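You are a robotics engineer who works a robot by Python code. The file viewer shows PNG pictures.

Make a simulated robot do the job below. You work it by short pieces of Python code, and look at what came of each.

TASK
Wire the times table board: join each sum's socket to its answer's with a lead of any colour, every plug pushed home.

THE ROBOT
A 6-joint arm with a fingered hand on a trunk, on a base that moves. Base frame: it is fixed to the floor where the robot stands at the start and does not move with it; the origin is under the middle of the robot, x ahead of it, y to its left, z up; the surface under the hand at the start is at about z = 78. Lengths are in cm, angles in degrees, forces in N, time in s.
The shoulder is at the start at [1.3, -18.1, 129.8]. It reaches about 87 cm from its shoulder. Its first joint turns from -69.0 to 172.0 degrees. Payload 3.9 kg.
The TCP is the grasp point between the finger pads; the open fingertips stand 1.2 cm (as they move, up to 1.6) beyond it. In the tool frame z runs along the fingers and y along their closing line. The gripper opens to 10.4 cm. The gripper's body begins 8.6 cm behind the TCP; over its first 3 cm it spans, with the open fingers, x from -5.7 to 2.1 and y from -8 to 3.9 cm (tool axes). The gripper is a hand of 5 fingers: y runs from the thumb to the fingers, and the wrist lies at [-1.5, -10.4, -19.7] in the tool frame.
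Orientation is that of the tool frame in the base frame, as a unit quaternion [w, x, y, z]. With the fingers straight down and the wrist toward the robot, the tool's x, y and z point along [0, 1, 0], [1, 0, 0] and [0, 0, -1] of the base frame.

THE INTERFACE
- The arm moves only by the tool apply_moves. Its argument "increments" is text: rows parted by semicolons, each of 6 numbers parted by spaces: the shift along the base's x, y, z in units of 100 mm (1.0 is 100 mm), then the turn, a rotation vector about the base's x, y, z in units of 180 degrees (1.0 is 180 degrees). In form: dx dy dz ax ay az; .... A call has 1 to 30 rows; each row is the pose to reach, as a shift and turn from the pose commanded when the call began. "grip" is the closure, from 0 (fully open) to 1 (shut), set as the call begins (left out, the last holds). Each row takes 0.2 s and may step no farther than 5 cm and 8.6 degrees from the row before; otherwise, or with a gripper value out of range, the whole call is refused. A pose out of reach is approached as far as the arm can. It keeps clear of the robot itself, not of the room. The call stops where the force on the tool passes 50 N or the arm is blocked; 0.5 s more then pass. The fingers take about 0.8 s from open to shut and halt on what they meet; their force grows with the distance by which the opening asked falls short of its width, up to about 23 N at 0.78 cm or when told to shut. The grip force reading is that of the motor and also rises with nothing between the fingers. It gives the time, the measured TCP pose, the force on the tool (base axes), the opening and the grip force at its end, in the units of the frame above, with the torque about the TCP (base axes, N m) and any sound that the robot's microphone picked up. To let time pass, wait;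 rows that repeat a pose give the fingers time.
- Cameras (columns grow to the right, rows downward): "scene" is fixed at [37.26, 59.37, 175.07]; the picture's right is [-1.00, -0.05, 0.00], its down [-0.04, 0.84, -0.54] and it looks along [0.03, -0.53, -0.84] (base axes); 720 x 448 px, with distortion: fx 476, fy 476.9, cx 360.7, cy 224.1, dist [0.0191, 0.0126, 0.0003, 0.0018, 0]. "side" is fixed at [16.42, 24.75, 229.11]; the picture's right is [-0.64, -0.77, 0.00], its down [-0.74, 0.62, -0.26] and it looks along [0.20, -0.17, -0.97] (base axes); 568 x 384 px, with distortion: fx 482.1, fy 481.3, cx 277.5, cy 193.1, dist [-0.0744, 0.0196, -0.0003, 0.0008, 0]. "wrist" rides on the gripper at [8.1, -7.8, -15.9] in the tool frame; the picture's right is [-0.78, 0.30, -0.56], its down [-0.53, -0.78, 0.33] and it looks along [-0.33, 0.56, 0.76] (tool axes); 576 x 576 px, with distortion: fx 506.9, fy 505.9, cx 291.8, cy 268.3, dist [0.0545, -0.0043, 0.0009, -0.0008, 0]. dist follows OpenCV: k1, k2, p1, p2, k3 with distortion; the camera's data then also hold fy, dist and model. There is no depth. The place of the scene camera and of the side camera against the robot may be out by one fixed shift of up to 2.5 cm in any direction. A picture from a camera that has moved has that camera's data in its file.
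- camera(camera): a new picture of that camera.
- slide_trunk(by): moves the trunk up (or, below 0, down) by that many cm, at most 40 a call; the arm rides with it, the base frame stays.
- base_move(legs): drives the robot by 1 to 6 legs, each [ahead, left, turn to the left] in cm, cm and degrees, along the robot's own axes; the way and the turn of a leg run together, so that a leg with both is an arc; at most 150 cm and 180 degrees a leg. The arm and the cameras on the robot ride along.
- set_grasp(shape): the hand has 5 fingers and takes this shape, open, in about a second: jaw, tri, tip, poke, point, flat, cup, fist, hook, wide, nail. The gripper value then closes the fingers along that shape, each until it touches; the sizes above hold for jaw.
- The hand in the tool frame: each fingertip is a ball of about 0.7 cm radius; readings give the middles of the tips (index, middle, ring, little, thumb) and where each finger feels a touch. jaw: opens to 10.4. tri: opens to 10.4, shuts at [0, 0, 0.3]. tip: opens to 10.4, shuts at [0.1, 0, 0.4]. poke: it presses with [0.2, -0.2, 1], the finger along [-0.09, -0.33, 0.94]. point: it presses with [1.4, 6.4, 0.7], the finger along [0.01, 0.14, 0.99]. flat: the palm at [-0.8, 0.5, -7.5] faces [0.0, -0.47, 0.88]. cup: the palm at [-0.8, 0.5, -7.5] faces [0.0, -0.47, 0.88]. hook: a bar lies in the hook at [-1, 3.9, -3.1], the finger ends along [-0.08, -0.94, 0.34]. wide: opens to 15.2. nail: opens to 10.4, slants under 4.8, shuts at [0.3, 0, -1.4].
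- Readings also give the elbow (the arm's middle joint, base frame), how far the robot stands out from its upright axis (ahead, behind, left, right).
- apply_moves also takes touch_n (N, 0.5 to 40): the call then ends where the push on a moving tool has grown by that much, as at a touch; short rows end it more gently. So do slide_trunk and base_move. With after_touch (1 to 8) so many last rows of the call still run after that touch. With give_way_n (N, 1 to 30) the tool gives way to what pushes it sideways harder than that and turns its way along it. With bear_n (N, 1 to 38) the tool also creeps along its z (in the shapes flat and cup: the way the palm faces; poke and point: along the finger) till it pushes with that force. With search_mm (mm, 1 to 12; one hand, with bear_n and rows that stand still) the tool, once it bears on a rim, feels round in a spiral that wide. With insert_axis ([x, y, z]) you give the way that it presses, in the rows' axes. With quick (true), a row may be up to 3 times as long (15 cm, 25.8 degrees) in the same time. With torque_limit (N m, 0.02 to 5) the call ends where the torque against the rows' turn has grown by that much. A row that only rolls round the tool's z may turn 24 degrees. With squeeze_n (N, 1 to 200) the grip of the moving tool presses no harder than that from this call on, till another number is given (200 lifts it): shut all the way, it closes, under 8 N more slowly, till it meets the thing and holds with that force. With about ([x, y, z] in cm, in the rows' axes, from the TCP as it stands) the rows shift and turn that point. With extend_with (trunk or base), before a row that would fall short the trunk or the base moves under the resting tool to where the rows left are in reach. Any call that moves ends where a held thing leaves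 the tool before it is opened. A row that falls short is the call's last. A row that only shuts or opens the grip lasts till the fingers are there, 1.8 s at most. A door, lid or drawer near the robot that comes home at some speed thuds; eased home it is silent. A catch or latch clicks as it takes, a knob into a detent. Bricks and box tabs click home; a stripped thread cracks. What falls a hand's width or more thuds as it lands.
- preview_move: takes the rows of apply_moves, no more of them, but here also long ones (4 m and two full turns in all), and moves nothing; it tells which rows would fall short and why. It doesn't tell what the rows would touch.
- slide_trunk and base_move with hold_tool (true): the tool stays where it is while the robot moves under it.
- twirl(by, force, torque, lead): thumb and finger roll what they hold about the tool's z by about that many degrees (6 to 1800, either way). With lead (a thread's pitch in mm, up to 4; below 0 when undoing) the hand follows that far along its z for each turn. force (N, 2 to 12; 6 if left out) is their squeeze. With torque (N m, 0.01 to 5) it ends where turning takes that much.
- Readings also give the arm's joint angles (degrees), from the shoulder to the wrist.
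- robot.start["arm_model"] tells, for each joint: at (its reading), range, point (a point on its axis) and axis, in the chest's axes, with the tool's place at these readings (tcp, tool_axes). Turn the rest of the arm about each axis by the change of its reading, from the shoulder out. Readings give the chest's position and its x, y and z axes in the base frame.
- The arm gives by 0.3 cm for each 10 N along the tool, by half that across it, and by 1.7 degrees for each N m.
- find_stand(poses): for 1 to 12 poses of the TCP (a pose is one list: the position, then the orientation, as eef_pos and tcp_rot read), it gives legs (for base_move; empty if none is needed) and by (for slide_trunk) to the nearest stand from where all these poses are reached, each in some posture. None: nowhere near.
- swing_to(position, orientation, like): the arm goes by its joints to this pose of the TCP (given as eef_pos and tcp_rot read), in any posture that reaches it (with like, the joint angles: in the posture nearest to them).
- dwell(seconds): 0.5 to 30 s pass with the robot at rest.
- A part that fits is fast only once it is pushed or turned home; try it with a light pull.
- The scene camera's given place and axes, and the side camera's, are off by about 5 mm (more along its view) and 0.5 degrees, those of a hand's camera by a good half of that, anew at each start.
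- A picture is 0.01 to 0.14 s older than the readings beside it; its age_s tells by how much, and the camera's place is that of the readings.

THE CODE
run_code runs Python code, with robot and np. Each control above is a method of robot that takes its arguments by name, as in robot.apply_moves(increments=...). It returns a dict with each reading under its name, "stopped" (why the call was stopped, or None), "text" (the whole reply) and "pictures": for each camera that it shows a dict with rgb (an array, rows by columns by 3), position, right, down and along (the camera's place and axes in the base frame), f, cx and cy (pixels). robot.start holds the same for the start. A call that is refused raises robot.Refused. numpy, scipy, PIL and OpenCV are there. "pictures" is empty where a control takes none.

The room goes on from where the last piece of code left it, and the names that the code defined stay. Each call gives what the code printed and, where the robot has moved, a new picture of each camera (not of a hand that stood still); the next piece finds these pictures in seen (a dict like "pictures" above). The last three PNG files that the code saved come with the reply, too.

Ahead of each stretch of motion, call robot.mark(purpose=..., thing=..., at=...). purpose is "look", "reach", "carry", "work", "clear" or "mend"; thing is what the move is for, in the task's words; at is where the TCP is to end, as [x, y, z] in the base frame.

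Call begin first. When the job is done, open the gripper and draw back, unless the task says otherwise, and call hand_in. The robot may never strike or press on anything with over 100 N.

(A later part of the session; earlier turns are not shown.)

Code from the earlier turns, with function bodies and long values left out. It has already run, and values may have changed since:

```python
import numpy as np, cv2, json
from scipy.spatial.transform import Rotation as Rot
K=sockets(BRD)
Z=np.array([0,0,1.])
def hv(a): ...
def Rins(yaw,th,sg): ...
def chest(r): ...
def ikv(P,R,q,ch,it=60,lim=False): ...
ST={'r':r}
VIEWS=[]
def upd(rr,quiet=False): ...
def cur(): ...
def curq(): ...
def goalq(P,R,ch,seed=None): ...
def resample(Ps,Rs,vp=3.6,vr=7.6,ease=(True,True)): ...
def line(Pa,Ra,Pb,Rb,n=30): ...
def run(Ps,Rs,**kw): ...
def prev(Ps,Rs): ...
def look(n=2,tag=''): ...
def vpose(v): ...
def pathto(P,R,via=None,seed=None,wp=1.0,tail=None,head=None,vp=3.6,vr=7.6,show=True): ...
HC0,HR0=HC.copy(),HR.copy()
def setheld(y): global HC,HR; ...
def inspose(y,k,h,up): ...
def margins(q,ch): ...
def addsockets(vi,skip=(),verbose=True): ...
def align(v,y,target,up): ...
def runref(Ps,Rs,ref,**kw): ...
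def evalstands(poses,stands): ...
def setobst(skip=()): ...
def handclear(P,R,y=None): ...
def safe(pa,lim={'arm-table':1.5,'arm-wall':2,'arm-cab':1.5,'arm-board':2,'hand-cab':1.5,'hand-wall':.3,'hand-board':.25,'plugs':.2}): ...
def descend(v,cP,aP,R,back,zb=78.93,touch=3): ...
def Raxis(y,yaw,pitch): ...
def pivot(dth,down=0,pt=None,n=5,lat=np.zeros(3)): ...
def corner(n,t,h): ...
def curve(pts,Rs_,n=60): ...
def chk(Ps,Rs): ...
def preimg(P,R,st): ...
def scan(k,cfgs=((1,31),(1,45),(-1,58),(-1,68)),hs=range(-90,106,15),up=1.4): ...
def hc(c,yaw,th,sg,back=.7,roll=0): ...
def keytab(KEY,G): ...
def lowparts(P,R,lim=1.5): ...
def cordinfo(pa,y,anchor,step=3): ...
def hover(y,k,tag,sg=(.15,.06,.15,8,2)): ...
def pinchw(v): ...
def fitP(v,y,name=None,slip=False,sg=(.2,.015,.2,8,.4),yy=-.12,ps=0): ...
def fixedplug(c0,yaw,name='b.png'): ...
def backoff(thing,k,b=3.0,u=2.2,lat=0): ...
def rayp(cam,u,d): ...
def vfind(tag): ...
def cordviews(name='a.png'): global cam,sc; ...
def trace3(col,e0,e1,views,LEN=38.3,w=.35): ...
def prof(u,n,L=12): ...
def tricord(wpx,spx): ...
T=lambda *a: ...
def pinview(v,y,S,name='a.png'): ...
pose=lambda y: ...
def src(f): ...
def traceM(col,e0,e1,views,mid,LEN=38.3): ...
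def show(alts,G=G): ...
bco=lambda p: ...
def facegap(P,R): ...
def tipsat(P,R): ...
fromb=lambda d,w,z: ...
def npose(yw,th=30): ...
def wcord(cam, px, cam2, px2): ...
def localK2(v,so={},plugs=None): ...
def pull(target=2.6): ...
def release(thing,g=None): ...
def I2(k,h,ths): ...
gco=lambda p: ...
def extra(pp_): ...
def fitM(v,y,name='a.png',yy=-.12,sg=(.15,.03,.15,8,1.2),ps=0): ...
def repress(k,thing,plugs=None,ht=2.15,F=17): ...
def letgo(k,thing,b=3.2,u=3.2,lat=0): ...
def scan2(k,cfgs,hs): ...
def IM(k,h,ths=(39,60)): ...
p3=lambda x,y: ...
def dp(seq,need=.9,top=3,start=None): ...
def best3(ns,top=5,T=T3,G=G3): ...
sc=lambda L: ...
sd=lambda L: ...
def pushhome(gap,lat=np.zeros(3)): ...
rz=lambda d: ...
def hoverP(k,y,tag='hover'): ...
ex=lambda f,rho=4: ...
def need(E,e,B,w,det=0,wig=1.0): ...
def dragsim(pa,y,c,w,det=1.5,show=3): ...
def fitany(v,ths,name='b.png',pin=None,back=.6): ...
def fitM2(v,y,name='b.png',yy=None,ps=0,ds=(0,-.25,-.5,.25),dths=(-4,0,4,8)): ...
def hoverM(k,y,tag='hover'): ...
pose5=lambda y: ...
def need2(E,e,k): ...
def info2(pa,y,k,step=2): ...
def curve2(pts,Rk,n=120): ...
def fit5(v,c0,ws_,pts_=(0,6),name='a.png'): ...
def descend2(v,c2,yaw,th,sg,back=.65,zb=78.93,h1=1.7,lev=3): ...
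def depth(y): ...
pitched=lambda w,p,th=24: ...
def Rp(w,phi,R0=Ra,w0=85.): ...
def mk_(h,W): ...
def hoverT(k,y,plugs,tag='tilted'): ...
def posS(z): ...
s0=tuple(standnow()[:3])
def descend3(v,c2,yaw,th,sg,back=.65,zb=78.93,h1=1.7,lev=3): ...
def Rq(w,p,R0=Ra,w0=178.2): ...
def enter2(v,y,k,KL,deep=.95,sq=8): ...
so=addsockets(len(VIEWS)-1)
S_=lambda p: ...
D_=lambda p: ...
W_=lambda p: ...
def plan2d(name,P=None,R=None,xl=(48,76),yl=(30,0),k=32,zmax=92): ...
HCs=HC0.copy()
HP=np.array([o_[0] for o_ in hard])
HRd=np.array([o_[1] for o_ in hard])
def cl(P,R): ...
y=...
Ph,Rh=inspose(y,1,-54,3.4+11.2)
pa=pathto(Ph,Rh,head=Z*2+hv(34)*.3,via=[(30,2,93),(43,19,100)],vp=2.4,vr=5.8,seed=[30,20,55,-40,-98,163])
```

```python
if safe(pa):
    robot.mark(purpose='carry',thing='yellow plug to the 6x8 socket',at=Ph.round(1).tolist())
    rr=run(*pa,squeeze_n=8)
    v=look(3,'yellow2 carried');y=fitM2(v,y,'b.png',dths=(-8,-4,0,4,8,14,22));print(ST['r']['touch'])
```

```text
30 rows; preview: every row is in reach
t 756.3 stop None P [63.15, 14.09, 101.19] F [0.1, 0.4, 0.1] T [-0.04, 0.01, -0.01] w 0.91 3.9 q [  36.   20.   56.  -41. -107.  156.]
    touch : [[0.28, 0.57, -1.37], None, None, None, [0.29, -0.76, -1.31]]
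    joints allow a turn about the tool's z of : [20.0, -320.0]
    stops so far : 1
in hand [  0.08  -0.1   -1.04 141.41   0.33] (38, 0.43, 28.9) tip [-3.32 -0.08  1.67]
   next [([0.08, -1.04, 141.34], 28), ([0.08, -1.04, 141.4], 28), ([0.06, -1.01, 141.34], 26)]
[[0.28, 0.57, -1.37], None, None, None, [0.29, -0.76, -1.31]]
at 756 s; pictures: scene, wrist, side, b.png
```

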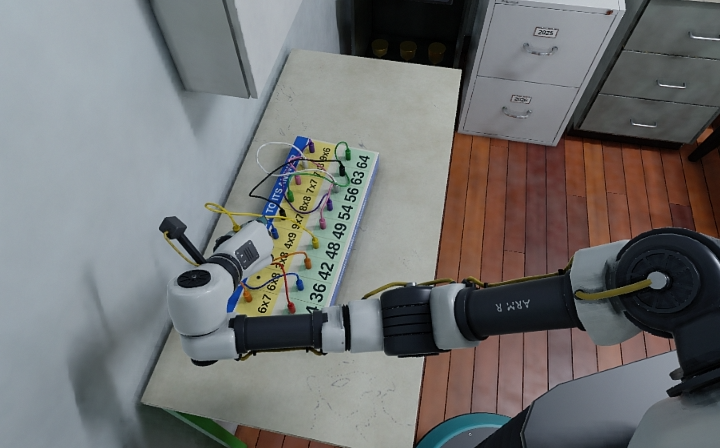

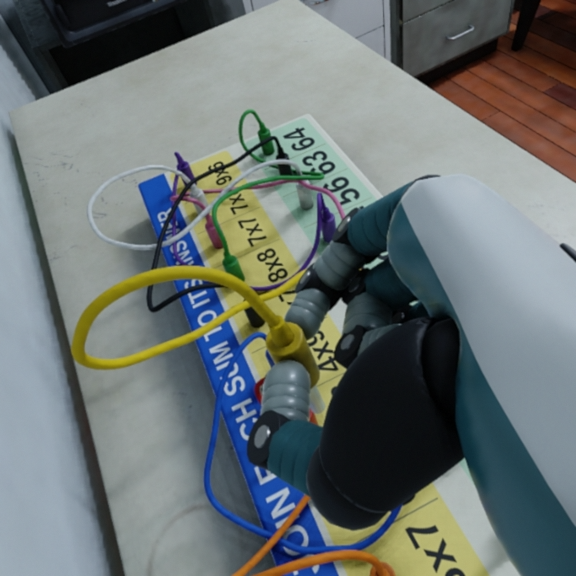

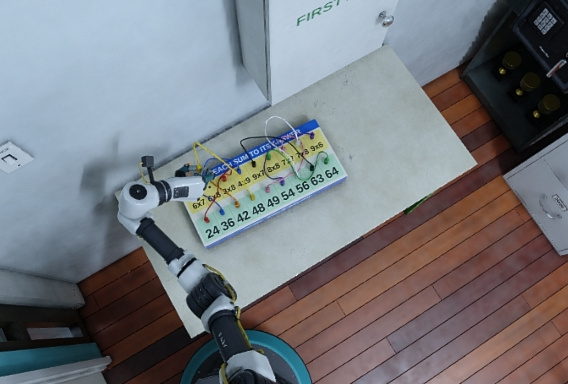

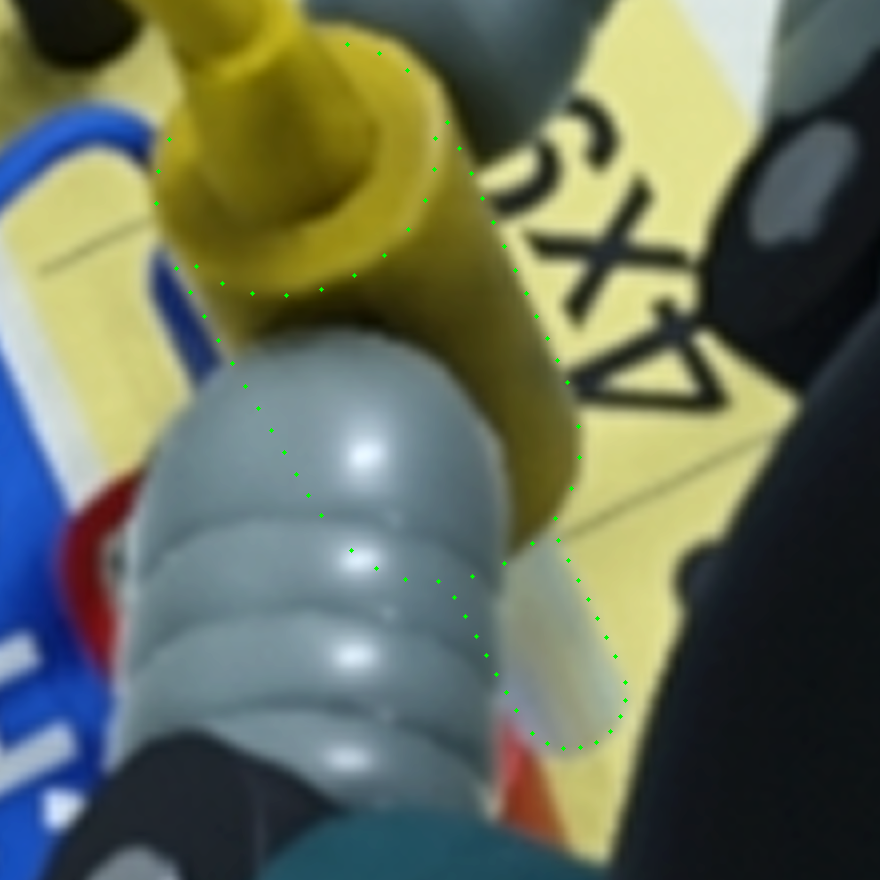

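```python
setheld(y)
robot.mark(purpose='carry',thing='yellow plug to the 6x8 socket',at=(cur()[0]-Z*11).round(1).tolist())
upd(robot.slide_trunk(by=-11,touch_n=6))
v,y,KL=hoverM(1,y)
```

```text
t 763.7 stop None P [63.3, 14.04, 90.19] F [0.5, 0.9, 0.2] T [0.0, 0.01, -0.01] w 0.91 3.7 q [  36.   21.   61.  -40. -109.  155.]
    touch : [[0.29, 0.55, -1.31], None, None, None, [0.23, -0.76, -1.24]]
    stops so far : 1
touch [0.29, 0.55, -1.31] [0.23, -0.76, -1.24]
in hand [  0.11  -0.1   -1.08 140.67   0.24] (38, 0.46, 24.3) tip [-3.26 -0.08  1.68]
   next [([0.11, -1.09, 140.64], 24), ([0.18, -1.16, 141.48], 24), ([0.07, -1.03, 140.66], 23)]
socket px off {}
9x6 [-0.9 -1.7] (36, 0.33, 26.5); 54 [0.  1.3] (46, 0.36, 34.3); 7x7 [-0.1  1.4] (44, 0.38, 28.3); 49 [-0.1  1.5] (49, 0.27, 36.4); 56 [0.1 1.3] (45, 0.45, 25.1); 63 [-0.1  1.5] (48, 0.58, 29.4); 64 [-0.6 -0.7] (46, 0.53, 28.8); 8x8 [-0.   1.1] (48, 0.46, 32.3); 9x7 [0.1 1.7] (47, 0.55, 31.0); 6x7 [-0.7  3.2] (49, 0.51, 34.1); 
corr [ 0.07  0.11 -0.09 -0.13 -0.04 -0.03] res [[0.6, 2.2], [-0.1, -0.1], [-0.2, -0.5], [0.0, 0.0], [-0.3, -0.3], [-0.0, -0.7], [0.5, 1.2], [-0.3, 0.0], [-0.4, -0.3], [0.2, -0.0]]
tip-S [-0.1   0.37  3.56] [-0.05  0.05 -1.  ]
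at 764 s; pictures: scene, wrist, side, b.png, a.png
```

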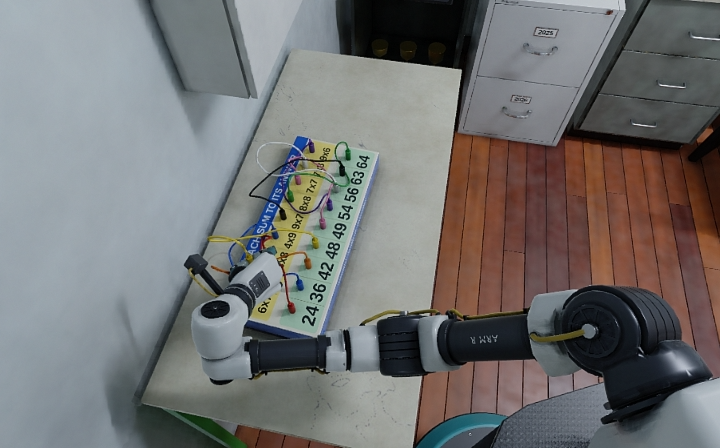

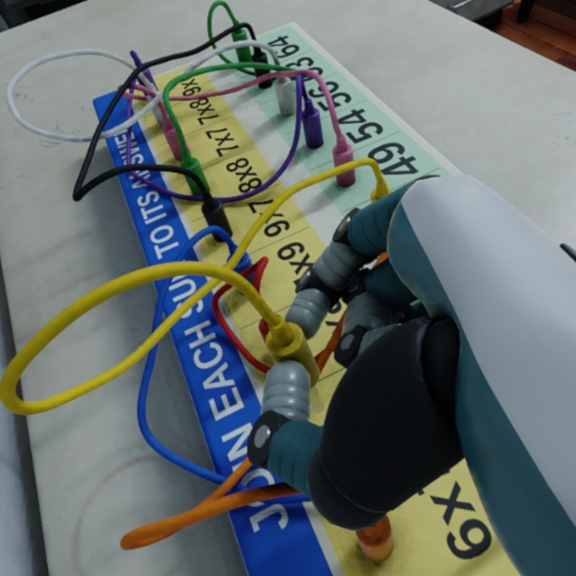

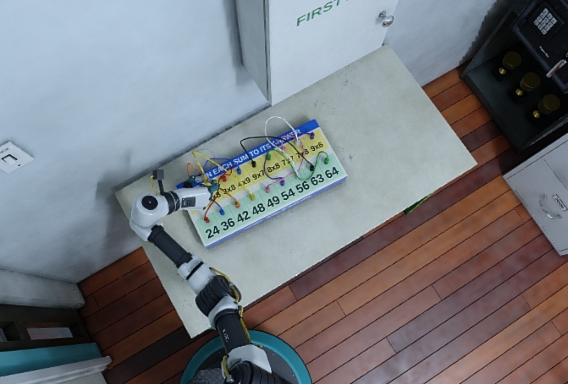

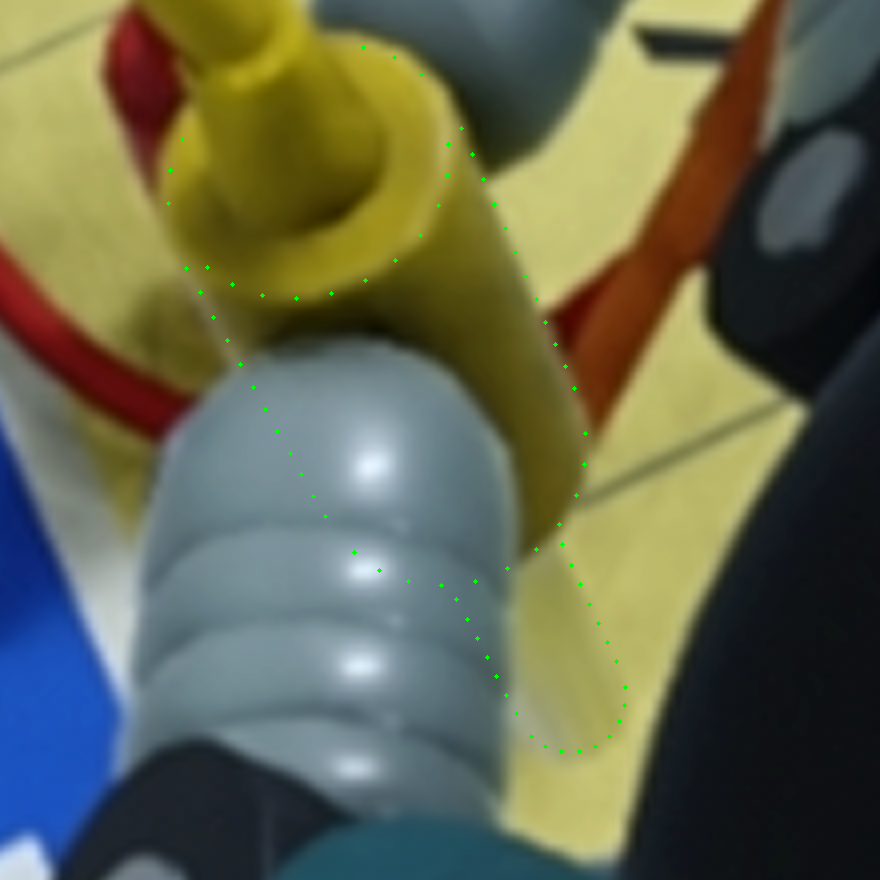

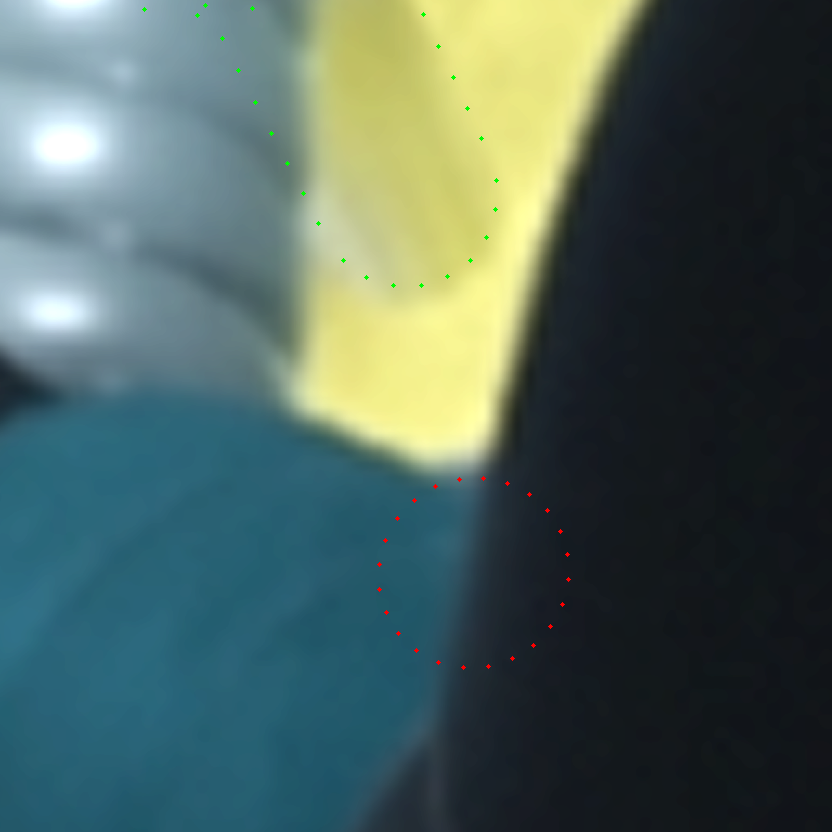

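```python
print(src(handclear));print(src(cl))
Pt,Rt,ref=align(v,y,KL[1],.45)
print(Pt,ref[0],Rot.from_matrix(Rt@ref[1].T).as_rotvec(degrees=True))
for up in (.45,0,-.95):
    P_,R_,_=align(v,y,KL[1],up)
    try: print(up,cl(P_,R_))
    except Exception as e: print(e)
```

```text
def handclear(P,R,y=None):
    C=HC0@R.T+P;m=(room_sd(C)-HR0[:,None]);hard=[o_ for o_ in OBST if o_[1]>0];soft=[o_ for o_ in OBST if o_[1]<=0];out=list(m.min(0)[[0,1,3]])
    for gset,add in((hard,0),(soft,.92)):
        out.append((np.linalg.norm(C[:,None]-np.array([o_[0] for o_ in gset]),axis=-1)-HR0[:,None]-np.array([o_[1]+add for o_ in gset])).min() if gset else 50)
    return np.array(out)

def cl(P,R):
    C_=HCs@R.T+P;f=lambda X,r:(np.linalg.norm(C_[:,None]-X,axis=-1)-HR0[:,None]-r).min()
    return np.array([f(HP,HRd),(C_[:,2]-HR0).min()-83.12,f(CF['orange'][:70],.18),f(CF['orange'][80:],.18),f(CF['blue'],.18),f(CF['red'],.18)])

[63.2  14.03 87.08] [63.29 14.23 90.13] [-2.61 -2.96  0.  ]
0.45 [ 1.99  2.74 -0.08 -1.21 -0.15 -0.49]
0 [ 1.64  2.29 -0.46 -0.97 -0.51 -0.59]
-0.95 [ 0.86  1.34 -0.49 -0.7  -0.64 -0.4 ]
at 764 s; pictures: none, as the robot has not moved
```

```python
robot.mark(purpose='carry',thing='yellow plug to the 6x8 socket',at=Pt.round(1).tolist())
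Ps,Rs=resample(*line(ref[0],ref[1],Pt,Rt),vp=.6,vr=2)
print(len(Ps))
rr=runref(Ps,Rs,ref,touch_n=3,squeeze_n=8)
v,y,KL=hoverM(1,y)
```

```text
8
t 765.9 stop None P [63.05, 13.89, 87.11] F [0.7, 0.3, 1.0] T [0.12, 0.0, -0.03] w 0.72 7.9 q [  34.   20.   57.  -42. -104.  162.]
    touch : [[0.23, 0.53, -1.01], None, None, None, [0.3, -0.9, -1.06]]
    joints allow a turn about the tool's z of : [10.0, -320.0]
    stops so far : 1
touch [0.23, 0.53, -1.01] [0.3, -0.9, -1.06]
in hand [  0.11  -0.15  -0.92 140.27  -0.06] (35, 0.29, 21.3) tip [-3.24 -0.15  1.86]
   next [([0.16, -0.97, 140.46], 21), ([0.16, -0.98, 140.48], 21), ([0.1, -0.92, 140.11], 21)]
socket px off {}
54 [1. 1.] (52, 0.26, 41.1); 7x7 [ 0.2 -0. ] (47, 0.38, 32.7); 49 [0.9 1.2] (46, 0.25, 35.1); 56 [0.5 0.6] (44, 0.3, 27.5); 7x8 [0.4 2.2] (49, 0.56, 29.7); 63 [0.3 0.7] (40, 0.48, 27.5); 8x8 [0.6 1.2] (43, 0.27, 32.0); 9x7 [0.9 1.8] (46, 0.51, 28.1); 48 [1.  1.1] (47, 0.47, 33.2); 4x9 [1.2 2.1] (45, 0.49, 30.0); 3x8 [-1.4 -2.3] (37, 0.48, 25.9); 6x7 [2.6 4.8] (38, 0.31, 27.7); 
corr [0.04 0.13 0.05 0.09 0.01 0.03] res [[-0.3, -0.1], [0.1, 1.2], [0.1, -0.1], [0.1, 0.2], [-0.1, -1.2], [0.2, 0.1], [-0.2, 0.0], [-0.4, -0.4], [0.3, 0.1], [-0.5, -0.4], [2.3, 4.4], [-0.3, -0.4]]
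tip-S [ 0.11 -0.01  0.2 ] [ 0.  0. -1.]
at 766 s; pictures: scene, wrist, side, b.png, a.png
```

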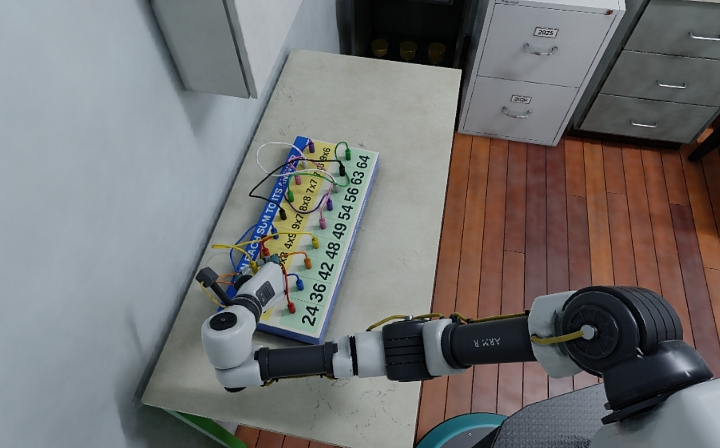

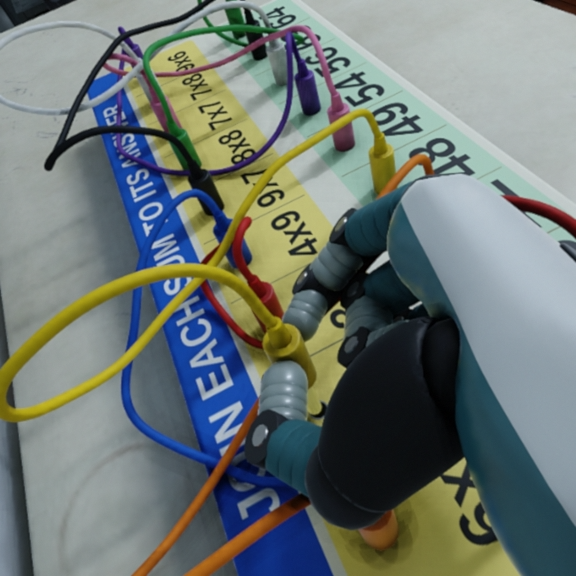

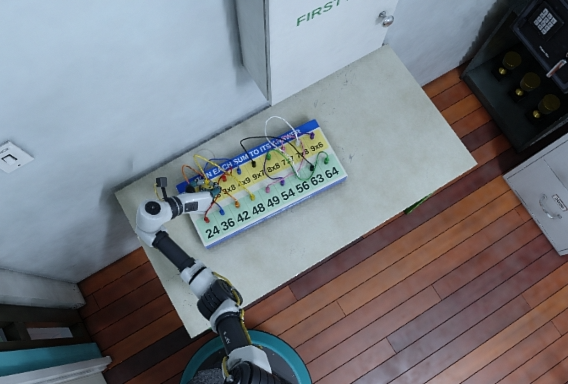

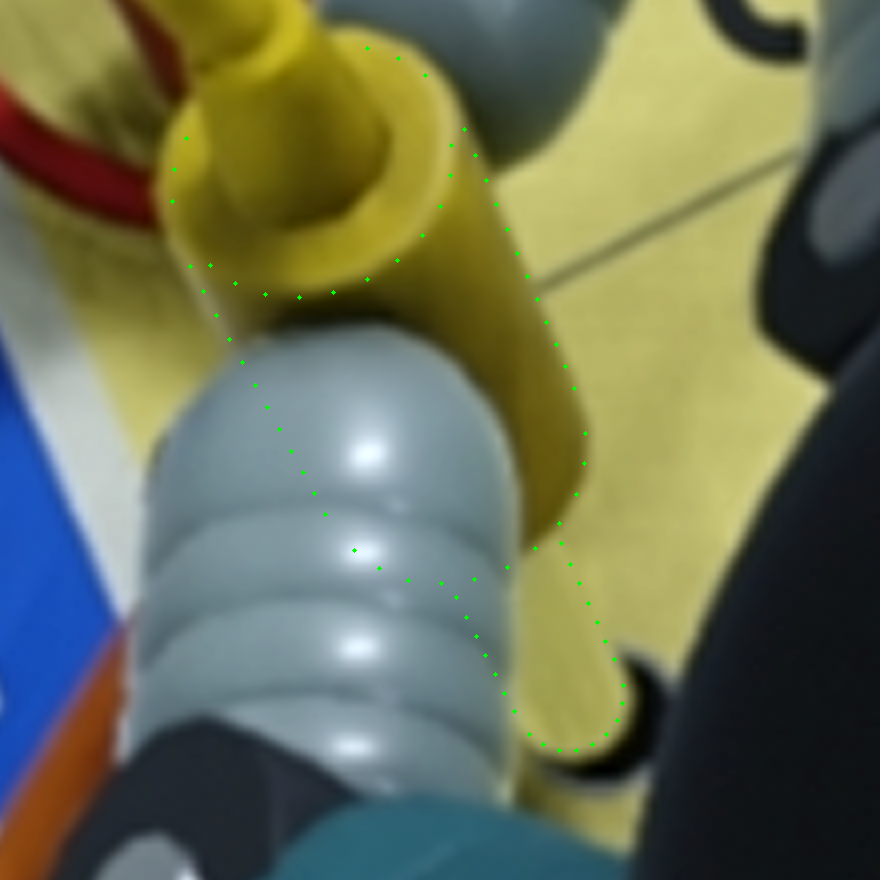

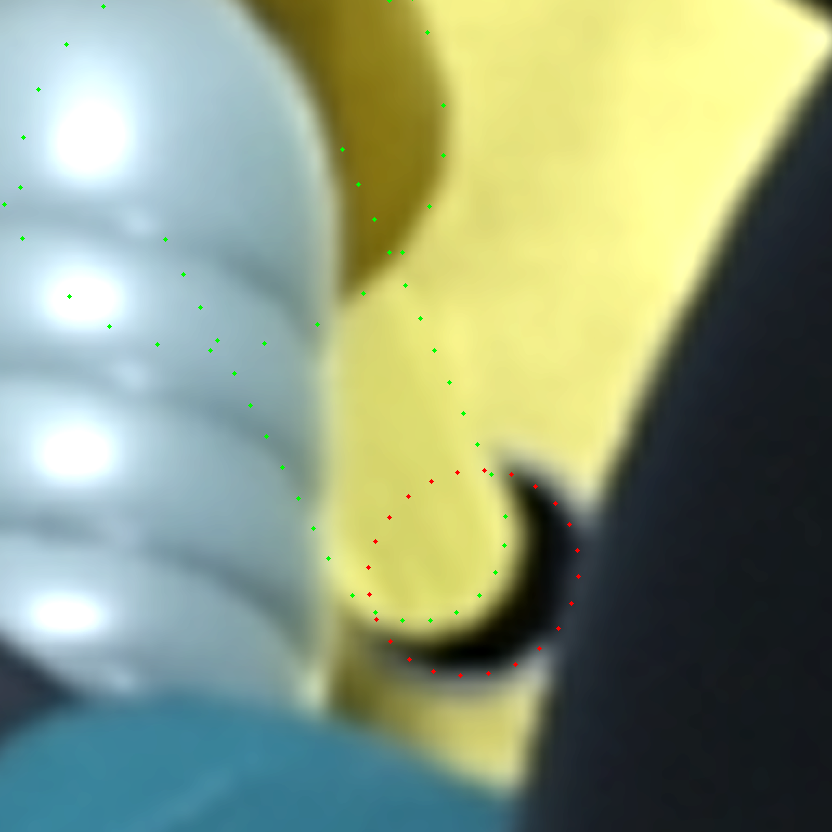

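```python
rr=enter2(v,y,1,KL)
v,y,KL=hoverM(1,y)
```

```text
t 768.5 stop stopped in row 9: the force on the tool changed by as much as was asked; the commanded pose now lies on the row's line, as far along as the tool got P [62.91, 13.88, 86.51] F [1.2, -1.4, 3.6] T [0.17, 0.02, -0.11] w 0.68 8.6 q [  34.   20.   57.  -41. -103.  163.]
    touch : [[0.23, 0.46, -1.01], None, None, None, [0.37, -0.87, -1.21]]
    joints allow a turn about the tool's z of : [10.0, -320.0]
    stops so far : 1
    stopped in row 9 : the force on the tool changed by as much as was asked; the commanded pose now lies on the row's line, as far along as the tool got
went down [0.24 0.3  0.52]
touch [0.23, 0.46, -1.01] [0.37, -0.87, -1.21]
in hand [  0.18  -0.17  -0.96 140.3    0.29] (40, 0.49, 22.6) tip [-3.17 -0.15  1.82]
   next [([0.18, -0.96, 140.42], 22), ([0.18, -0.96, 140.35], 22), ([0.18, -0.96, 140.35], 22)]
socket px off {}
54 [-0.4  1.3] (51, 0.48, 37.9); 7x7 [-0.5 -0.7] (46, 0.43, 30.2); 49 [-0.9  1.1] (46, 0.23, 35.1); 56 [-0.6  0.9] (42, 0.37, 28.2); 63 [-0.2  1. ] (42, 0.47, 27.3); 8x8 [-0.6 -0.2] (44, 0.25, 30.1); 48 [-1.3  1.4] (45, 0.26, 33.9); 4x9 [-0.6  0.9] (46, 0.47, 33.2); 3x8 [-0.9  1.2] (44, 0.37, 32.7); 6x7 [-1.8 -0.5] (34, 0.38, 23.3); 
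corr [ 0.   -0.03 -0.1  -0.12 -0.12 -0.02] res [[-0.2, -0.3], [0.1, 1.2], [0.1, -0.0], [0.1, -0.0], [-0.2, -0.3], [0.2, 0.7], [0.2, -0.2], [-0.1, -0.3], [0.0, -0.7], [-0.1, 0.3]]
tip-S [ 0.02 -0.05 -0.32] [-0.  0. -1.]
at 768 s; pictures: scene, wrist, side, b.png, a.png
```

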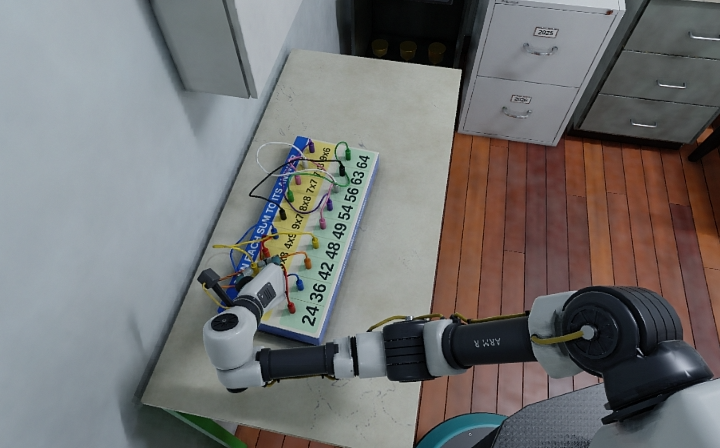

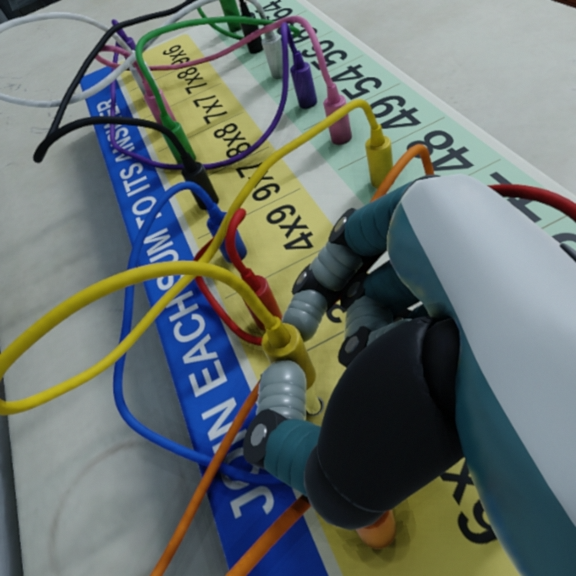

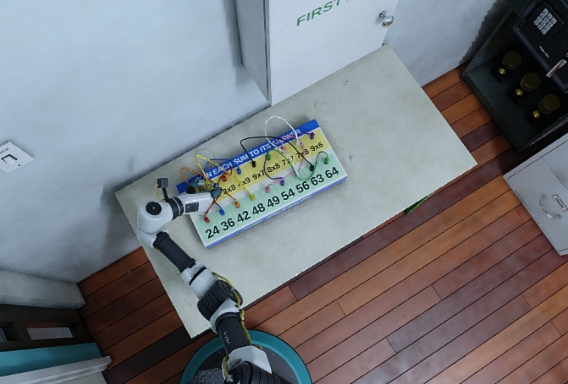

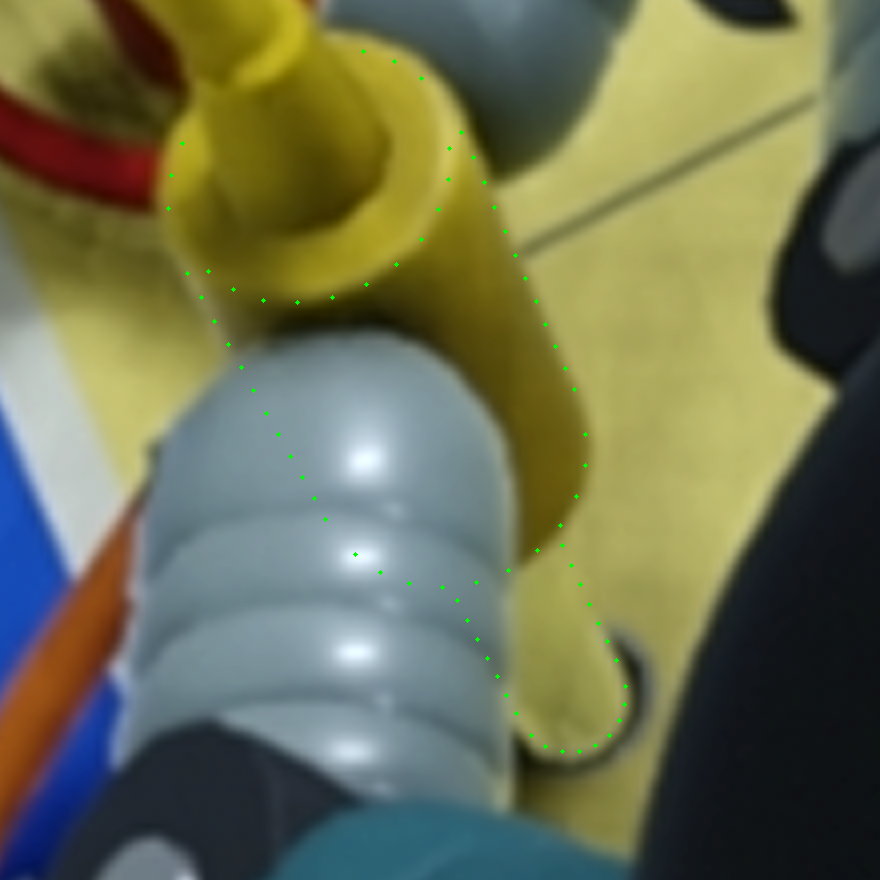

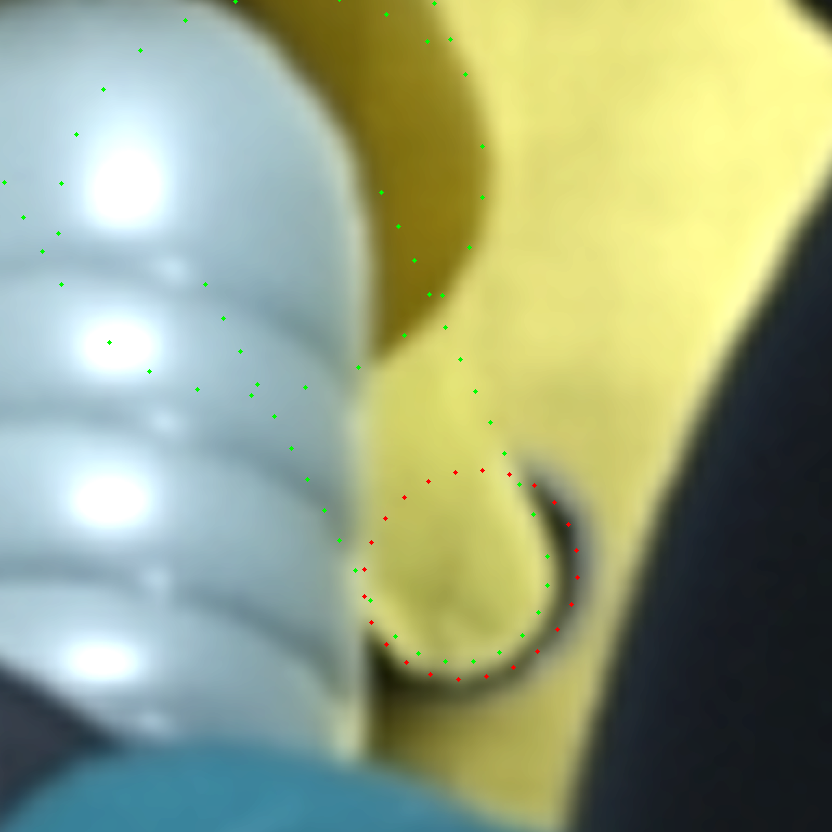

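```python
print(HP.shape,np.c_[HP,np.broadcast_to(HRd,(len(HP),))][np.linalg.norm(HP[:,:2]-K[0][:2],axis=1)<1.5])
Pa,Ra=vpose(v);print('now',cl(Pa,Ra),np.array(ST['r']['fingertips']))
C_=HCs@Ra.T+Pa;top=KL[0]+Z*3.6
d=np.linalg.norm(C_-top,axis=1)-HR0
for i in np.argsort(d)[:6]:print(i,HCs[i].round(2),HR0[i],C_[i].round(2),d[i].round(2))
print(KL[0],KL[1],K[0],K[1]);print(ST['r']['text'])
```

```text
(68, 3) [[63.89 19.74 83.72  0.72]
 [63.89 19.74 84.52  0.72]
 [63.89 19.74 85.27  0.78]
 [63.89 19.74 86.32  0.4 ]]
now [ 1.41  2.03 -0.78 -0.94 -0.77 -0.72] [[ 0.42  0.99 -1.29]
 [-0.73 -0.24 -5.89]
 [-2.52 -0.38 -6.52]
 [-3.66 -0.59 -6.96]
 [ 0.39 -1.37 -1.45]]
28 [ 0.  -4.2 -4.6] 1.15 [64.39 19.23 89.28] 1.58
27 [ 0.1  -3.16 -2.3 ] 0.85 [64.62 17.14 87.88] 2.05
10 [ 0.  -2.7 -6.5] 1.8 [62.32 19.54 90.49] 2.39
17 [-2.5 -0.1 -3.9] 0.78 [60.45 17.71 86.9 ] 3.22
19 [-3.8 -0.3 -4.7] 0.72 [59.77 19.01 86.41] 3.5
15 [-0.87  0.33 -3.1 ] 0.78 [61.06 16.11 87.63] 3.9
[63.93 19.67 83.03] [62.79 14.58 83.03] [63.89 19.74 83.12] [62.75 14.65 83.12]
clock: 768.5
eef_pos: [62.91, 13.88, 86.51]
tcp_rot: [0.192, 0.806, -0.413, 0.377]
contact_force: [1.2, -1.4, 3.6]
torque: [0.17, 0.02, -0.11]
grip_width: 0.68
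gripper_force: 8.6
shape: nail
fingertips: [[0.42, 0.99, -1.29], [-0.73, -0.24, -5.89], [-2.52, -0.38, -6.52], [-3.66, -0.59, -6.96], [0.39, -1.37, -1.45]]
touch: [[0.23, 0.46, -1.01], -, -, -, [0.37, -0.87, -1.21]]
joint angles: [34.0, 19.6, 0.0, 56.7, -41.3, -103.4, 162.6]
elbow: [31.09, 33.35, 96.38]
joints allow a turn about the tool's z of: [10.0, -320.0]
trunk travel left (down, up): [-32.0, 13.7]
robot x, y, heading: [1.76, 54.86, 18.2]
stands out: [55.4, 29.8, 28.4, 58.8]
chest position: [0.88, 53.76, 121.52]
chest axes: [[0.9489, 0.3114, -0.0521], [-0.3116, 0.9502, 0.0029], [0.0504, 0.0135, 0.9986]]
stops so far: 1
stopped in row 9: the force on the tool changed by as much as was asked; the commanded pose now lies on the row's line, as far along as the tool got
at 768 s; pictures: none, as the robot has not moved
```

```python
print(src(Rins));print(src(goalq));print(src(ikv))
t_=ST['r']['touch'];pt=np.array([.3,-.17,-1.1]);W0=Pa+Ra@pt;print('pinch',W0,'h',np.degrees(np.arctan2(Ra[1,2],Ra[0,2])))
stub=np.array([K[0]+Z*z for z in (3.2,3.9,4.6,5.3)])
ch=chest(ST['r']);q0=curq()
def ev(h,th,zp):
    R=Rins(h,th,-1);P=np.r_[W0[:2],zp]-R@pt;C_=HCs@R.T+P
    ds=(np.linalg.norm(C_[:,None]-stub,axis=-1)-HR0[:,None]-.2).min()
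    q,e=ikv(P[None],R[None],q0[None],ch)[:2]
    return ds,cl(P,R)[:2],q[0],e
print('now',ev(-54,39.7,W0[2]))
for h in (-25,-35,-45,-54,-65,-75,-85,-95):
    s=''
    for th in (55,62,68,75,82):
        ds,c,q,e=ev(h,th,W0[2]-2.7);s+=' | %d: %.1f %.1f %.1f j6 %d j7 %d'%(th,ds,c[0],c[1],q[4],q[5])
    print(h,s)
```

```text
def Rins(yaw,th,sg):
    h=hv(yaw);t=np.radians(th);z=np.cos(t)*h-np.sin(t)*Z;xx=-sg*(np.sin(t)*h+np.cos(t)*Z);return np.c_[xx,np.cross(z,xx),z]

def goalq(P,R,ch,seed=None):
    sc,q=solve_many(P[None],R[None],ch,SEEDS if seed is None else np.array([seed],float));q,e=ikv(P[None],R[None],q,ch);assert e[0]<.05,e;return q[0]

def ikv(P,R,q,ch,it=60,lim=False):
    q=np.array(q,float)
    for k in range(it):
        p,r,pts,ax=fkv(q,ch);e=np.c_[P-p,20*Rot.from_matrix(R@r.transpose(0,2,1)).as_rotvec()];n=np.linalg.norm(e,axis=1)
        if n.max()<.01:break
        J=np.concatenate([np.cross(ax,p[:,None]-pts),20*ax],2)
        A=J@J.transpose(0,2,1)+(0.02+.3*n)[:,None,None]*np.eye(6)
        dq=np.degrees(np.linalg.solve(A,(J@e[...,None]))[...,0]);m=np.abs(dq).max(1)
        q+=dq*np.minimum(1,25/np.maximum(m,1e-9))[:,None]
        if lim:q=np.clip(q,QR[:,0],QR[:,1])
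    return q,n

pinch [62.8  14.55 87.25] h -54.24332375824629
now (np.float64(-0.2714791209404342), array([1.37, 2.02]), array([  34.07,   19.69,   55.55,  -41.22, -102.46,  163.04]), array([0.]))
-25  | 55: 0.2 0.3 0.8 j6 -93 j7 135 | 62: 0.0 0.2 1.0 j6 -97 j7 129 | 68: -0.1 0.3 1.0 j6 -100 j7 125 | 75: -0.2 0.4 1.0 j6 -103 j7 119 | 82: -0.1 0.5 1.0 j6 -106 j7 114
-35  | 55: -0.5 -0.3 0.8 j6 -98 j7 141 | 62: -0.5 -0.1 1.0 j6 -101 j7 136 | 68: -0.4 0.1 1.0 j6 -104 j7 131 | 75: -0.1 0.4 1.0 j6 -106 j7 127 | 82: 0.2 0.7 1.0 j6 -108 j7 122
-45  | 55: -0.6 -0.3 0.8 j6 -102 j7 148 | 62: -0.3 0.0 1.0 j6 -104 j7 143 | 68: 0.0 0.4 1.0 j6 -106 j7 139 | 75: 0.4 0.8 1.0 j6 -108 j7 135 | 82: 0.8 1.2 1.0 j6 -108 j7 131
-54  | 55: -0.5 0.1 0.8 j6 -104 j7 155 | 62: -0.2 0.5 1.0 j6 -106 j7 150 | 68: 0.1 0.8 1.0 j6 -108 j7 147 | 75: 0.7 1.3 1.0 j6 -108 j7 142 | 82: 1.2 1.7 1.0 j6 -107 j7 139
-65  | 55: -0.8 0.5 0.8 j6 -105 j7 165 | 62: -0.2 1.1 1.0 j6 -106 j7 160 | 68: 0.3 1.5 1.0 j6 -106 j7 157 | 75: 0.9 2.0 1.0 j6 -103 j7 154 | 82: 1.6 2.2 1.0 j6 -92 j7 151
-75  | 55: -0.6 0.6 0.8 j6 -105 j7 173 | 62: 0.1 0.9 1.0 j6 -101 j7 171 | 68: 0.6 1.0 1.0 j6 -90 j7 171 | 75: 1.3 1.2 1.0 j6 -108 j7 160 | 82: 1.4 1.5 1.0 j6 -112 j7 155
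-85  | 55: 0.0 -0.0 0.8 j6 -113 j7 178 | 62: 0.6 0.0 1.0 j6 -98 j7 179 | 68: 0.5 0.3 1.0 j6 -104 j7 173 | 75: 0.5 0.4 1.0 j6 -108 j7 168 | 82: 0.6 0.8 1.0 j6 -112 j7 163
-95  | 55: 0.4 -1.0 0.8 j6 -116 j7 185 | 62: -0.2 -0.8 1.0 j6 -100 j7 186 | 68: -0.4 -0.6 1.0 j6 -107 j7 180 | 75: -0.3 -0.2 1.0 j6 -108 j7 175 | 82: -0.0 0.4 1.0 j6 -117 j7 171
at 768 s; pictures: none, as the robot has not moved
```

```python
def piv2(steps,pt):
    Pa,Ra=cur();W=Pa+Ra@pt;ax=np.cross(Ra[:,2],-Z);ax/=np.linalg.norm(ax);Ps=[];Rs=[]
    for dth,dn,dh in steps:
        R=Rot.from_rotvec(Z*np.radians(dh)).as_matrix()@Rot.from_rotvec(ax*np.radians(dth)).as_matrix()@Ra;Ps.append(W-Z*dn-R@pt);Rs.append(R)
    return np.array(Ps),np.array(Rs)
pt=np.mean([t_[0],t_[4]],0);print(pt)
for TH,DH in ((36,-4),(36,-8),(40,-6),(33,-8)):
    st=[(2,.2,0),(5,.4,0),(9,.55,0),(14,.65,DH*.15),(20,.7,DH*.4),(20+(TH-20)*.42,.75,DH*.65),(20+(TH-20)*.8,.78,DH*.9),(TH,.8,DH)]
    Ps,Rs=piv2(st,pt);P2=np.r_[Ps,[Ps[-1]-Z*1,Ps[-1]-Z*2.4]];R2=np.r_[Rs,[Rs[-1]]*2]
    print(TH,DH,prev(P2,R2)[:200])
    q=q0.copy()
    for P,R in zip(P2,R2):
        q,e=ikv(P[None],R[None],q[None],ch);q=q[0];C_=HCs@R.T+P
        print('   ',q.round(),e.round(2),'stub %.2f'%(np.linalg.norm(C_[:,None]-stub,axis=-1)-HR0[:,None]-.2).min(),cl(P,R)[:2],margins(q[None],ch)[0][[1,3,5,8]].round(1))
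```

```text
[ 0.3  -0.2  -1.11]
10 rows; preview: every row is in reach
36 -4 every row is in reach
    [  34.   20.   56.  -39. -104.  161.] [0.] stub -0.16 [1.58 2.23] [14.8  8.6 13.   6.1]
    [  35.   21.   56.  -37. -105.  159.] [0.] stub -0.13 [1.56 2.32] [14.4  8.8 12.4  6.3]
    [  36.   21.   56.  -34. -106.  157.] [0.] stub 0.01 [1.63 2.57] [13.8  9.  11.5  6.7]
    [  39.   22.   54.  -30. -108.  154.] [0.] stub 0.28 [1.83 2.96] [12.8  9.4 10.3  7.3]
    [  42.   23.   51.  -26. -110.  151.] [0.] stub 0.68 [2.07 3.15] [11.5 10.1  8.9  8.1]
    [  46.   24.   47.  -21. -112.  148.] [0.] stub 1.11 [2.22 3.13] [10.  11.2  7.4  8.6]
    [  50.   25.   41.  -18. -113.  146.] [0.] stub 1.53 [2.37 3.12] [ 8.7 12.6  6.   9. ]
    [  52.   25.   37.  -16. -112.  145.] [0.] stub 1.73 [2.45 3.12] [ 8.  13.5  5.3  9.2]
    [  53.   25.   35.  -16. -111.  145.] [0.] stub 1.37 [2.09 2.12] [ 7.9 12.6  5.3  9.1]
    [  53.   25.   31.  -16. -108.  147.] [0.] stub 0.72 [1.39 0.72] [ 7.9 11.2  5.3  9.1]
10 rows; preview: every row is in reach
36 -8 every row is in reach
    [  34.   20.   56.  -39. -104.  161.] [0.] stub -0.16 [1.58 2.23] [14.8  8.6 13.   6.1]
    [  35.   21.   56.  -37. -105.  159.] [0.] stub -0.13 [1.56 2.32] [14.4  8.8 12.4  6.3]
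    [  36.   21.   56.  -34. -106.  157.] [0.] stub 0.01 [1.63 2.57] [13.8  9.  11.5  6.7]
    [  39.   22.   53.  -30. -108.  155.] [0.] stub 0.32 [1.84 2.96] [12.6  9.4 10.3  7.4]
    [  43.   23.   49.  -26. -110.  153.] [0.] stub 0.77 [2.13 3.15] [11.1 10.3  8.7  8.2]
    [  47.   24.   43.  -21. -112.  151.] [0.] stub 1.27 [2.33 3.13] [ 9.4 11.7  7.1  8.7]
    [  53.   25.   36.  -17. -112.  149.] [0.01] stub 1.75 [2.54 3.12] [ 7.9 13.3  5.8  9.1]
    [  56.   25.   31.  -16. -112.  148.] [0.] stub 1.98 [2.63 3.12] [ 7.2 13.6  5.2  9.3]
    [  56.   25.   28.  -16. -109.  149.] [0.] stub 1.56 [2.27 2.12] [ 7.1 12.6  5.2  9.3]
    [  58.   25.   23.  -16. -106.  150.] [0.] stub 0.82 [1.66 0.72] [ 7.1 11.2  5.2  9.3]
10 rows; preview: every row is in reach
40 -6 every row is in reach
    [  34.   20.   56.  -39. -104.  161.] [0.] stub -0.16 [1.58 2.23] [14.8  8.6 13.   6.1]
    [  35.   21.   56.  -37. -105.  159.] [0.] stub -0.13 [1.56 2.32] [14.4  8.8 12.4  6.3]
    [  36.   21.   56.  -34. -106.  157.] [0.] stub 0.01 [1.63 2.57] [13.8  9.  11.5  6.7]
    [  39.   22.   54.  -30. -108.  154.] [0.] stub 0.30 [1.84 2.96] [12.7  9.4 10.3  7.3]
    [  42.   23.   50.  -26. -110.  152.] [0.] stub 0.72 [2.1  3.15] [11.3 10.2  8.8  8.2]
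    [  47.   24.   44.  -20. -112.  149.] [0.01] stub 1.29 [2.31 3.14] [ 9.4 11.8  6.9  8.7]
    [  54.   25.   35.  -16. -112.  146.] [0.] stub 1.83 [2.52 3.14] [ 7.7 13.6  5.3  9.2]
    [  58.   26.   28.  -15. -111.  145.] [0.] stub 2.09 [2.62 3.13] [ 6.8 13.9  4.5  9.5]
    [  59.   26.   25.  -15. -109.  145.] [0.] stub 1.75 [2.26 2.13] [ 6.8 12.9  4.5  9.5]
    [  61.   25.   19.  -15. -104.  147.] [0.01] stub 1.11 [1.76 0.73] [ 6.7 11.5  4.5  9.5]
10 rows; preview: every row is in reach
33 -8 every row is in reach
    [  34.   20.   56.  -39. -104.  161.] [0.] stub -0.16 [1.58 2.23] [14.8  8.6 13.   6.1]
    [  35.   21.   56.  -37. -105.  159.] [0.] stub -0.13 [1.56 2.32] [14.4  8.8 12.4  6.3]
    [  36.   21.   56.  -34. -106.  157.] [0.] stub 0.01 [1.63 2.57] [13.8  9.  11.5  6.7]
    [  39.   22.   53.  -30. -108.  155.] [0.] stub 0.32 [1.84 2.96] [12.6  9.4 10.3  7.4]
    [  43.   23.   49.  -26. -110.  153.] [0.] stub 0.77 [2.13 3.15] [11.1 10.3  8.7  8.2]
    [  47.   24.   44.  -22. -112.  151.] [0.] stub 1.20 [2.31 3.12] [ 9.6 11.5  7.4  8.6]
    [  51.   24.   38.  -19. -112.  151.] [0.] stub 1.61 [2.49 3.11] [ 8.3 12.9  6.3  8.9]
    [  54.   25.   34.  -17. -112.  150.] [0.] stub 1.80 [2.57 3.11] [ 7.7 13.3  5.7  9.1]
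    [  54.   25.   32.  -17. -110.  151.] [0.] stub 1.32 [2.21 2.11] [ 7.7 12.3  5.7  9.1]
    [  55.   24.   28.  -17. -107.  152.] [0.] stub 0.56 [1.47 0.71] [ 7.6 10.9  5.7  9.1]
at 768 s; pictures: scene, wrist, side
```

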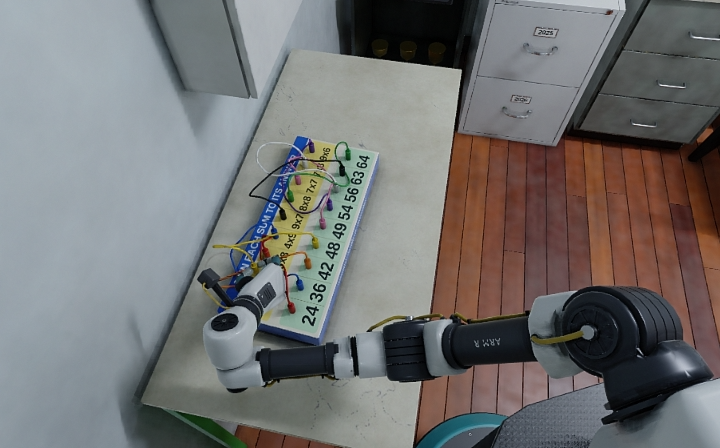

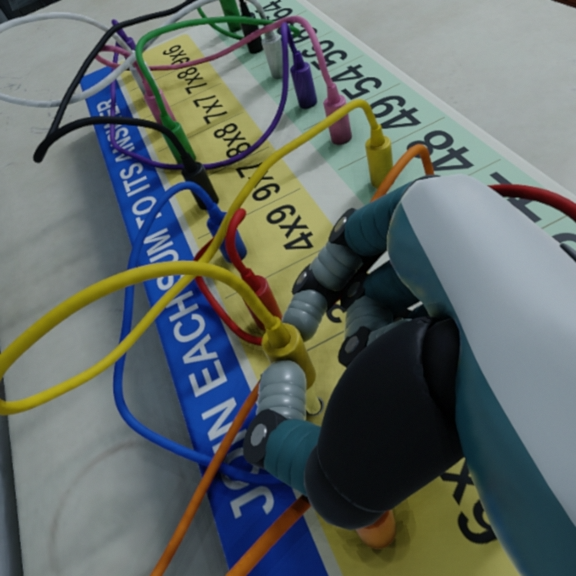

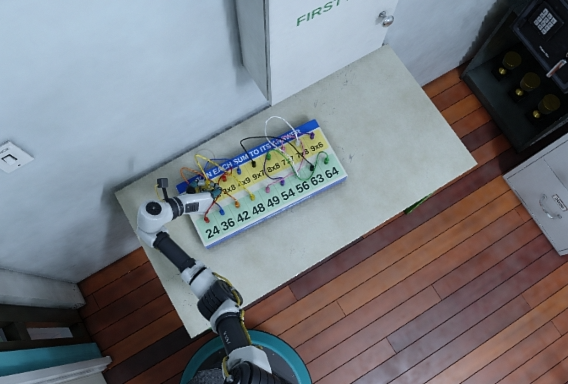

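```python
TH,DH=35,-4
st=[(2,.2,0),(5,.4,0),(9,.55,0),(14,.65,DH*.15),(20,.7,DH*.4),(20+(TH-20)*.42,.75,DH*.65),(20+(TH-20)*.8,.78,DH*.9),(TH,.8,DH)]
Ps,Rs=piv2(st,pt);ref=cur()
robot.mark(purpose='work',thing='yellow plug into the 6x8 socket',at=Ps[-1].round(1).tolist())
rr=runref(Ps[:4],Rs[:4],ref,touch_n=5,squeeze_n=8)
v=look(3,'6x8 pivot');t_=ST['r']['touch'];y=fitM2(v,y,'b.png',dths=(-16,-12,-8,-4,0));so=addsockets(len(VIEWS)-1);KL=localK2(v,so);pinview(v,y,KL[1])
```

```text
t 769.8 stop None P [62.87, 13.96, 85.68] F [1.1, -0.9, 2.6] T [0.06, -0.06, -0.02] w 0.68 7.9 q [  38.   22.   55.  -31. -108.  154.]
    touch : [[0.33, 0.51, -1.01], None, None, None, [0.3, -0.88, -1.1]]
    joints allow a turn about the tool's z of : [20.0, -320.0]
    stops so far : 1
Traceback (most recent call last):
  File "code428", line 6, in <module>
    v=look(3,'6x8 pivot');t_=ST['r']['touch'];y=fitM2(v,y,'b.png',dths=(-16,-12,-8,-4,0));so=addsockets(len(VIEWS)-1);KL=localK2(v,so);pinview(v,y,KL[1])
                                                ~~~~~^^^^^^^^^^^^^^^^^^^^^^^^^^^^^^^^^^^^
  File "code311", line 3, in fitM2
    y=np.array(y,float);y[1]=yy;y[4]=ps;cam=handcam(v);mk=handmask(v['tips'],.06);c_,a_=handpose(y);out=[]
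                                            ~~~~~~~^^^
  File "code56", line 3, in handcam
    cam=wcam(np.zeros(3),np.eye(3),dW,v['rgb']);u=proj(cam,TIPC if c_ is None else c_).astype(int);pt=v['rgb'][u[1]-25:u[1]+25,u[0]-25:u[0]+25]
  File "code4", line 9, in wcam
    q=dict(W0); q['position']=P+R@(CT_p+d[:3]); M=CT_R@Rot.from_rotvec(np.radians(d[3:6])).as_matrix().T@R.T
TypeError: cannot convert dictionary update sequence element #0 to a sequence
at 770 s; pictures: scene, wrist, side
```

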